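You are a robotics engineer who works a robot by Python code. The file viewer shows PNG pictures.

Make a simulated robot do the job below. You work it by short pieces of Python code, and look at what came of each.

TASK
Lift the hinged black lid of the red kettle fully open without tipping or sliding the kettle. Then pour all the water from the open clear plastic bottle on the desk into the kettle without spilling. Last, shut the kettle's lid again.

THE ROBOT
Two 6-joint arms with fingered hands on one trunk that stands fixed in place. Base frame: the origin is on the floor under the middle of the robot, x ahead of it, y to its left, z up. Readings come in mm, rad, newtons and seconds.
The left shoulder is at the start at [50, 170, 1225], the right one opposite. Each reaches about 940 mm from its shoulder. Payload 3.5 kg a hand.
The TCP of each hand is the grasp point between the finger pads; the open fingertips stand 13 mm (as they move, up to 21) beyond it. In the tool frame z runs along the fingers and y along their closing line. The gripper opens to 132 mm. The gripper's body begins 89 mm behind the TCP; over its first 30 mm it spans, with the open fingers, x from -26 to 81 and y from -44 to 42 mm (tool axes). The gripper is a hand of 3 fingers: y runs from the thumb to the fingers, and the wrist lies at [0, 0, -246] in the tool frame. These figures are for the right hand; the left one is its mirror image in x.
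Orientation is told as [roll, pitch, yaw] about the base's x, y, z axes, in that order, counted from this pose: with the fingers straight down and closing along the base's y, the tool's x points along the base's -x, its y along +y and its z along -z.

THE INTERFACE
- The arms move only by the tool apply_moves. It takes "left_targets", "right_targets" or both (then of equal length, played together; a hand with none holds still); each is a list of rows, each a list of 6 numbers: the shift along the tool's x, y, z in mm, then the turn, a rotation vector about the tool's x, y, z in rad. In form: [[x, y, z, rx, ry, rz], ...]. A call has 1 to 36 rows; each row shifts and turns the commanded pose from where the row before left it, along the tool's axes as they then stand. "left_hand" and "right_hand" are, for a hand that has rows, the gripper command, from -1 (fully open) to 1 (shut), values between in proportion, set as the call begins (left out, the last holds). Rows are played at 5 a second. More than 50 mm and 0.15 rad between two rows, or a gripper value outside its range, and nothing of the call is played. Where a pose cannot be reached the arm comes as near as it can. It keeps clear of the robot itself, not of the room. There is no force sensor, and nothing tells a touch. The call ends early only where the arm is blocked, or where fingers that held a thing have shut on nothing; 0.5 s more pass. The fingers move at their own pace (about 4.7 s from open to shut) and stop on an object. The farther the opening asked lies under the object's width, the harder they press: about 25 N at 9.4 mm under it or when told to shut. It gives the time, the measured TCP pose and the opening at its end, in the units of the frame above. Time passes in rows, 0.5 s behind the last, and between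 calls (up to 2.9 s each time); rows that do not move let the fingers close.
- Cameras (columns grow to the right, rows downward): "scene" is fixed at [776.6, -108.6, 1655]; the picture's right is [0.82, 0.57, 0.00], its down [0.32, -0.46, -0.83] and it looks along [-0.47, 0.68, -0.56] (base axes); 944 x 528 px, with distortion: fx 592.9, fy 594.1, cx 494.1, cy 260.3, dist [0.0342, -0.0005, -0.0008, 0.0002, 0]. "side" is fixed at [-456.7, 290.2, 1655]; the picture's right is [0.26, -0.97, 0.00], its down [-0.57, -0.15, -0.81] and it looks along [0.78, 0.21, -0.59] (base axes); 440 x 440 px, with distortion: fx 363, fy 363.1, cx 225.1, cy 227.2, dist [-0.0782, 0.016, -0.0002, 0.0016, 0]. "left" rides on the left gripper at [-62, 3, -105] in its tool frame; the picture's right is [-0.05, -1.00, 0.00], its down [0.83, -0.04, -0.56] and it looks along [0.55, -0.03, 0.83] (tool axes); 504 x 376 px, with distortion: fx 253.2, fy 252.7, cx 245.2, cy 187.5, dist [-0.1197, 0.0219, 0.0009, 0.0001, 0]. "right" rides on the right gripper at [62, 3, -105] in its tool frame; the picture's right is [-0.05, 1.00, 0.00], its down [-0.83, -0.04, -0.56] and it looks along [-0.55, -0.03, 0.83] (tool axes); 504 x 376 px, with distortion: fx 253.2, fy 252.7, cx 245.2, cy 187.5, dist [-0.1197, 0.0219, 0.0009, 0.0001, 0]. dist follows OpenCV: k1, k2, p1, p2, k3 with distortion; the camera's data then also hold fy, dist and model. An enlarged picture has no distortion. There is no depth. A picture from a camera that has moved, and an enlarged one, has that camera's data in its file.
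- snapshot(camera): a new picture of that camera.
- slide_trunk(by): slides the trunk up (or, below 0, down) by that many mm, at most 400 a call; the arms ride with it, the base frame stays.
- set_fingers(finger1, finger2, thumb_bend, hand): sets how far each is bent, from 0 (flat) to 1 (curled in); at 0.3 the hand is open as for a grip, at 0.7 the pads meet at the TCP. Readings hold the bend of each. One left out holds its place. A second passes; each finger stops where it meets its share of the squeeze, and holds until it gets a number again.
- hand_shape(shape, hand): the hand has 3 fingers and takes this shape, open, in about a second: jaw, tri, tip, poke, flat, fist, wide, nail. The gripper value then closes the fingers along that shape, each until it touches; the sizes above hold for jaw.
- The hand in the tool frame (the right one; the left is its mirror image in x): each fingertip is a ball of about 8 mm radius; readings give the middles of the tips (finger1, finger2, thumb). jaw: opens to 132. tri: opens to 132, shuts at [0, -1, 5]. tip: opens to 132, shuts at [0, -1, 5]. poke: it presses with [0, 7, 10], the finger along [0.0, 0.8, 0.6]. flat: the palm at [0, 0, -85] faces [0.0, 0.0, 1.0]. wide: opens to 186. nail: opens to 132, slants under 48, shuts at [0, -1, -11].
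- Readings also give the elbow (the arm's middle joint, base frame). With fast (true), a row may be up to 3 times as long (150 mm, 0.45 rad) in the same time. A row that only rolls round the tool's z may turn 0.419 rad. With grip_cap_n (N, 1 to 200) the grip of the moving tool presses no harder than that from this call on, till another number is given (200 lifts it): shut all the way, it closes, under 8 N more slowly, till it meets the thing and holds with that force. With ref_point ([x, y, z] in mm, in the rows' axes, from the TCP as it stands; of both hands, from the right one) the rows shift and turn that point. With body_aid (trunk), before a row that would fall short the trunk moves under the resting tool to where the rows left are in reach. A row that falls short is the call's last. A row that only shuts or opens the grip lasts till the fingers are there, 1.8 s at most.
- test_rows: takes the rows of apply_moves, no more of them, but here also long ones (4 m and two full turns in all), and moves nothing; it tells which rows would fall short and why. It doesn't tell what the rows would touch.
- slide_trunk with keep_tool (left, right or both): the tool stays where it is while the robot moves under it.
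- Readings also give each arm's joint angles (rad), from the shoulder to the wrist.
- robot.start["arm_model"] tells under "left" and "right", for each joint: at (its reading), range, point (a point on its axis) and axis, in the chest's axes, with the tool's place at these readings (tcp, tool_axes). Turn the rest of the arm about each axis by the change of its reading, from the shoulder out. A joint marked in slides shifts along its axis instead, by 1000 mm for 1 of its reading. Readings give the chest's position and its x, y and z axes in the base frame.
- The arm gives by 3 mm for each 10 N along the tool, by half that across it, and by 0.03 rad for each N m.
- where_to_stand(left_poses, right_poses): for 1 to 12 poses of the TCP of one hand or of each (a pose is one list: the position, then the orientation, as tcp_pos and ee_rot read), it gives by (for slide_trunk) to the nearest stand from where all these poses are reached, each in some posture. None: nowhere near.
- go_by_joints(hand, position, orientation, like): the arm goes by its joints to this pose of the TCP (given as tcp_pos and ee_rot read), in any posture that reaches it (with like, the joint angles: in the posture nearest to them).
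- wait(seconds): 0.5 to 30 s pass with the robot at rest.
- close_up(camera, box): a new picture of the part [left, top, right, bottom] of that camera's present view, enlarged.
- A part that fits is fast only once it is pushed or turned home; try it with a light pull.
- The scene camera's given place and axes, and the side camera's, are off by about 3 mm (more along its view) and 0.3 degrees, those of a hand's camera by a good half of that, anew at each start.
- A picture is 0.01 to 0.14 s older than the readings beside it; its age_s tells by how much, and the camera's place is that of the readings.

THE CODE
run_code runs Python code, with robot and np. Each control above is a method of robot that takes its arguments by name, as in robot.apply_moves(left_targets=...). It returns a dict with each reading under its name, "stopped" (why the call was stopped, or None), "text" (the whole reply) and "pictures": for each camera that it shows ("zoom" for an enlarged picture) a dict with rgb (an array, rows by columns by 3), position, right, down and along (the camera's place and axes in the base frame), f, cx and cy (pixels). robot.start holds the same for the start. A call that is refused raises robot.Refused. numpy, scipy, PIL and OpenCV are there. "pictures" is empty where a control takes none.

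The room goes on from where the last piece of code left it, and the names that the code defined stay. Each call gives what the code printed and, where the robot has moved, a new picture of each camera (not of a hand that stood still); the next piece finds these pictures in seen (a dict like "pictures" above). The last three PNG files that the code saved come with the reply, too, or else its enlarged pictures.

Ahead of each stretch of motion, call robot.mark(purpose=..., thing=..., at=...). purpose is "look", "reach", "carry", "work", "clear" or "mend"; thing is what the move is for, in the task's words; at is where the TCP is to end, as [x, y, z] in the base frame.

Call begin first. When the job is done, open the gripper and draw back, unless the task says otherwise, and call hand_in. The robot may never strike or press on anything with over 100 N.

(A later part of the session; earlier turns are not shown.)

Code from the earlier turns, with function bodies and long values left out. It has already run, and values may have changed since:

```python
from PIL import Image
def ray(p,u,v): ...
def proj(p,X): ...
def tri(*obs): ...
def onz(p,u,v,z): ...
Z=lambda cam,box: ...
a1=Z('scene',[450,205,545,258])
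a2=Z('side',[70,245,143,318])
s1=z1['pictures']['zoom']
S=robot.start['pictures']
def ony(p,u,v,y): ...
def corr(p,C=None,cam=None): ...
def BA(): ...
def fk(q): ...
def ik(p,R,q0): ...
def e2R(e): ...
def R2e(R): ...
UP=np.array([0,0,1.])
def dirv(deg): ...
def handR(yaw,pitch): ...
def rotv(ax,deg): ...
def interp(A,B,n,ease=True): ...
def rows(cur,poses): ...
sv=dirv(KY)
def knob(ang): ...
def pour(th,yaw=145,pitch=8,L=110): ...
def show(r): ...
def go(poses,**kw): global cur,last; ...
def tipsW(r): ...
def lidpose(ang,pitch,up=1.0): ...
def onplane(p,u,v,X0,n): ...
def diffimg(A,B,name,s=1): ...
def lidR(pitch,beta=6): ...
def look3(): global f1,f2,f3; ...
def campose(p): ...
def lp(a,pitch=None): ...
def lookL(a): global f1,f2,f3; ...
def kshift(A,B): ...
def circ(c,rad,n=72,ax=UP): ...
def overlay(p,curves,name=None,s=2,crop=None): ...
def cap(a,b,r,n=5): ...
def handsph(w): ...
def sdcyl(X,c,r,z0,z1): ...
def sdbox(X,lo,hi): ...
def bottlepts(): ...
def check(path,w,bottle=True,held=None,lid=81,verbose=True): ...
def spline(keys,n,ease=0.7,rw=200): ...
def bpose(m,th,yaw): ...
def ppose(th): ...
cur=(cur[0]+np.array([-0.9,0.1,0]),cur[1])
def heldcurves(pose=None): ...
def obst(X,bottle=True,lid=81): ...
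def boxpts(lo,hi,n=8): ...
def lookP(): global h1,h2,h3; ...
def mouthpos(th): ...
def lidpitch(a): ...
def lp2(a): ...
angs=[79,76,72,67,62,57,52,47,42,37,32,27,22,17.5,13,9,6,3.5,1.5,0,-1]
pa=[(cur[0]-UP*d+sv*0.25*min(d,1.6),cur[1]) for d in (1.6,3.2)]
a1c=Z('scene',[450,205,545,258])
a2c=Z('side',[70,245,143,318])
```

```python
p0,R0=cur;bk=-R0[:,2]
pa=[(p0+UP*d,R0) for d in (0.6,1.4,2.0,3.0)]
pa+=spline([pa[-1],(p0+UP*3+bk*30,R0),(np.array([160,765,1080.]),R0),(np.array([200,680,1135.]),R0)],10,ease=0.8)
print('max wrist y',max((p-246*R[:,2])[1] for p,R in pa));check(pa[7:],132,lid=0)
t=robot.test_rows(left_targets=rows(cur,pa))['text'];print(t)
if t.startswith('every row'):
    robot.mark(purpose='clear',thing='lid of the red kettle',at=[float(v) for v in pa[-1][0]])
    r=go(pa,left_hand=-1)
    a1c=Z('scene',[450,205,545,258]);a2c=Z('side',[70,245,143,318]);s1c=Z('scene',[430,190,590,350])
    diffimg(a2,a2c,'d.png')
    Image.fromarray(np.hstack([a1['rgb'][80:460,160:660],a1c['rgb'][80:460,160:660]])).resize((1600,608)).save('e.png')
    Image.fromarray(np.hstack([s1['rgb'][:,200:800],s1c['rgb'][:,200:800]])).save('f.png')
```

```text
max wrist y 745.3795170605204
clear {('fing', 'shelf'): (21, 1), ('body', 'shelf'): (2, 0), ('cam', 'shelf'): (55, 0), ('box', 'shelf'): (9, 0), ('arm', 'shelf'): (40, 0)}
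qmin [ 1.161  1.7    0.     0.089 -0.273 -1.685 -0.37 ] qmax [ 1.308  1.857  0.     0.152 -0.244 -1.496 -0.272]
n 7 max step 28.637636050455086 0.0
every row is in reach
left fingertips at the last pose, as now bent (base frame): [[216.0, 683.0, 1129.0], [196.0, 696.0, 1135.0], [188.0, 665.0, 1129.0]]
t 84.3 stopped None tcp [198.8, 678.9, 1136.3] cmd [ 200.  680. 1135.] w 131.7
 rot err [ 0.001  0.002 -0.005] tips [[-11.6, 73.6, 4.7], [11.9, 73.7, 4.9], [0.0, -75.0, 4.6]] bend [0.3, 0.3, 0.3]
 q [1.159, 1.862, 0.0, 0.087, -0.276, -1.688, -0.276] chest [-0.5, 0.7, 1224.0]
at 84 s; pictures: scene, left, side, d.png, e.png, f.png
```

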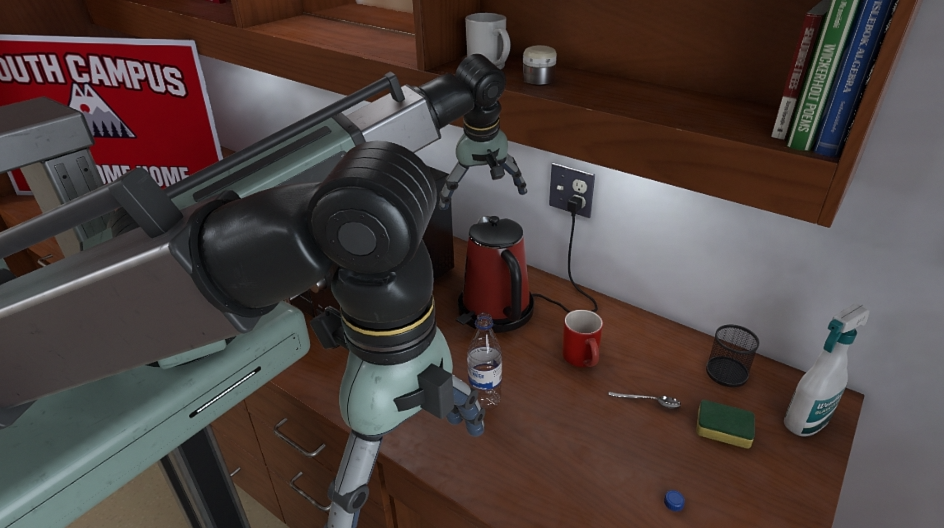

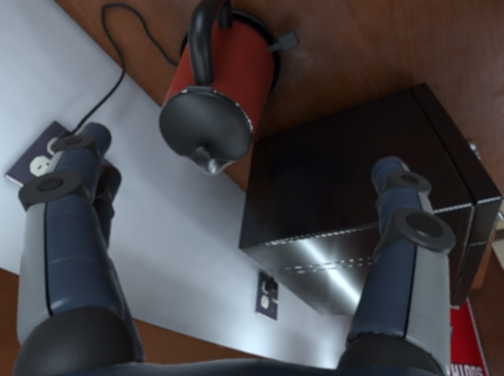

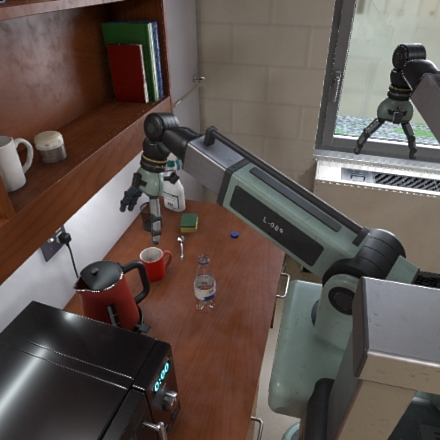

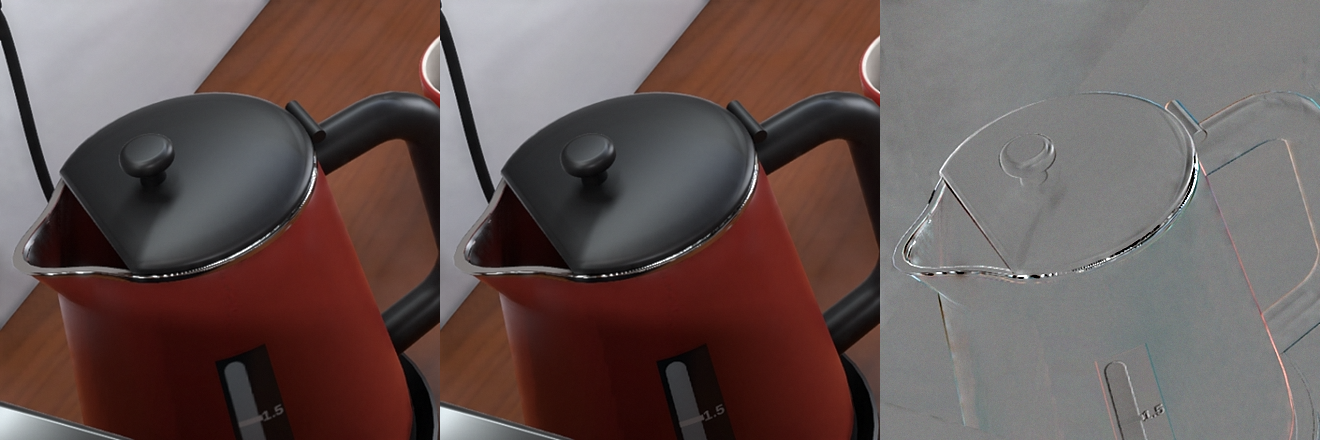

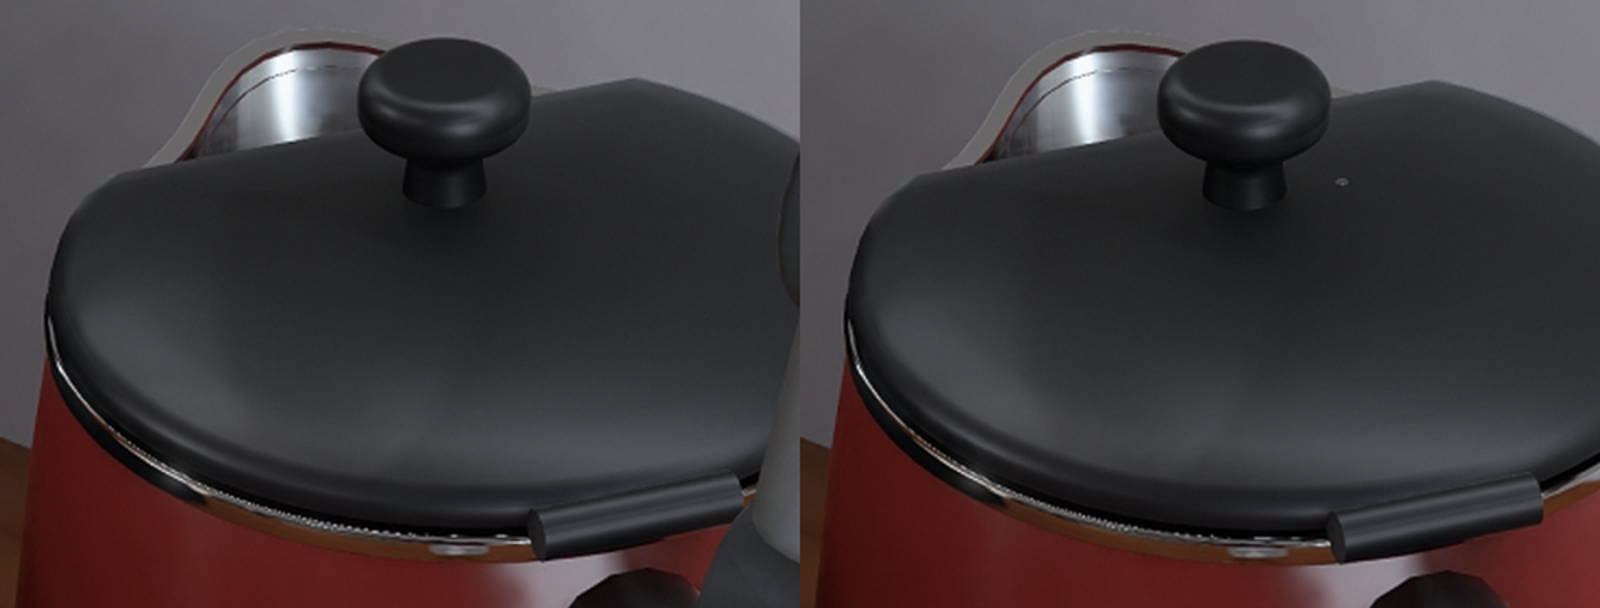

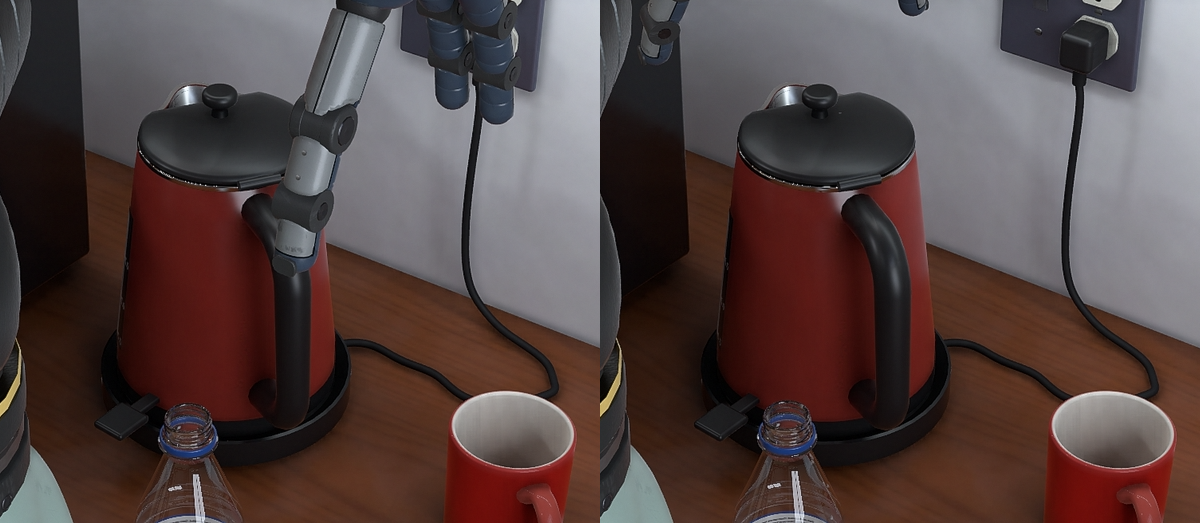

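```python
m1=Z('left',[170,0,430,190])
m2=Z('side',[100,240,240,380])
sc=robot.snapshot(camera='scene')['pictures']['scene']
Image.fromarray(np.clip(128+2*(sc['rgb'].astype(int)-S['scene']['rgb'].astype(int)),0,255).astype(np.uint8)).save('d.png')
Image.fromarray(m1['rgb']).resize((1008,752)).save('e.png');Image.fromarray(m2['rgb']).resize((880,880)).save('f.png')
```

```text
at 84 s; pictures: d.png, e.png, f.png
```

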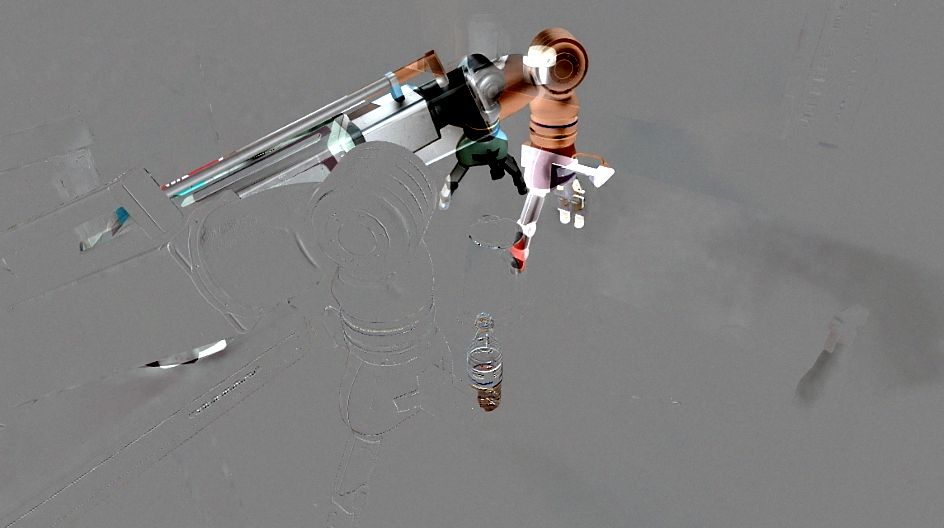

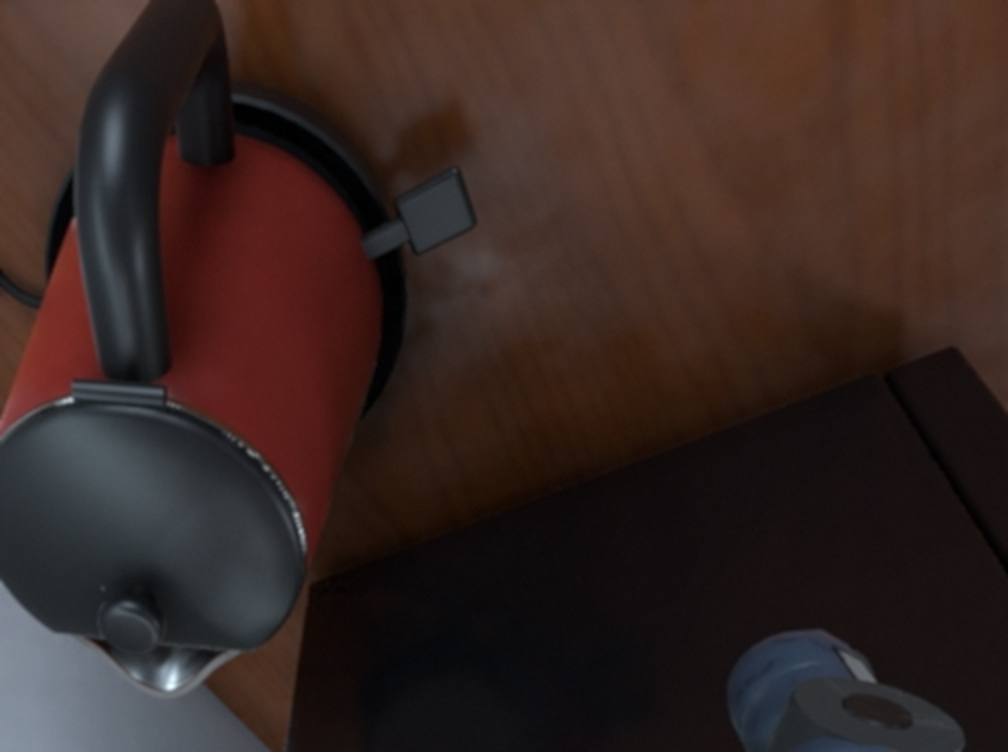

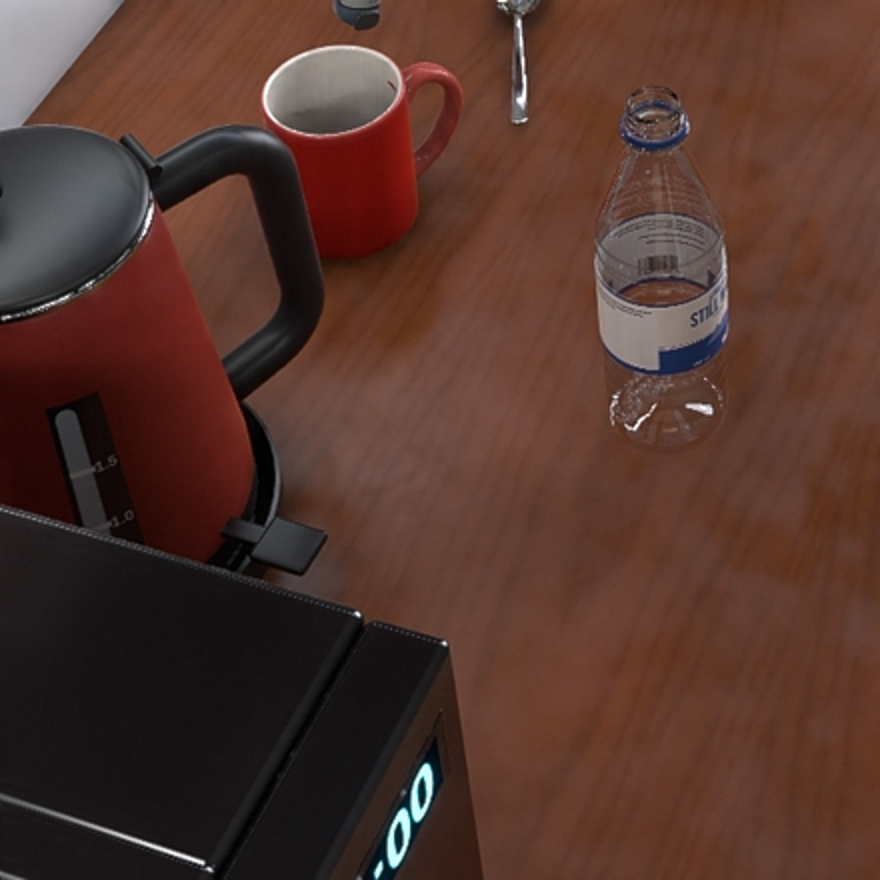

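Request:
hand_in()

```text
Handed in.
```

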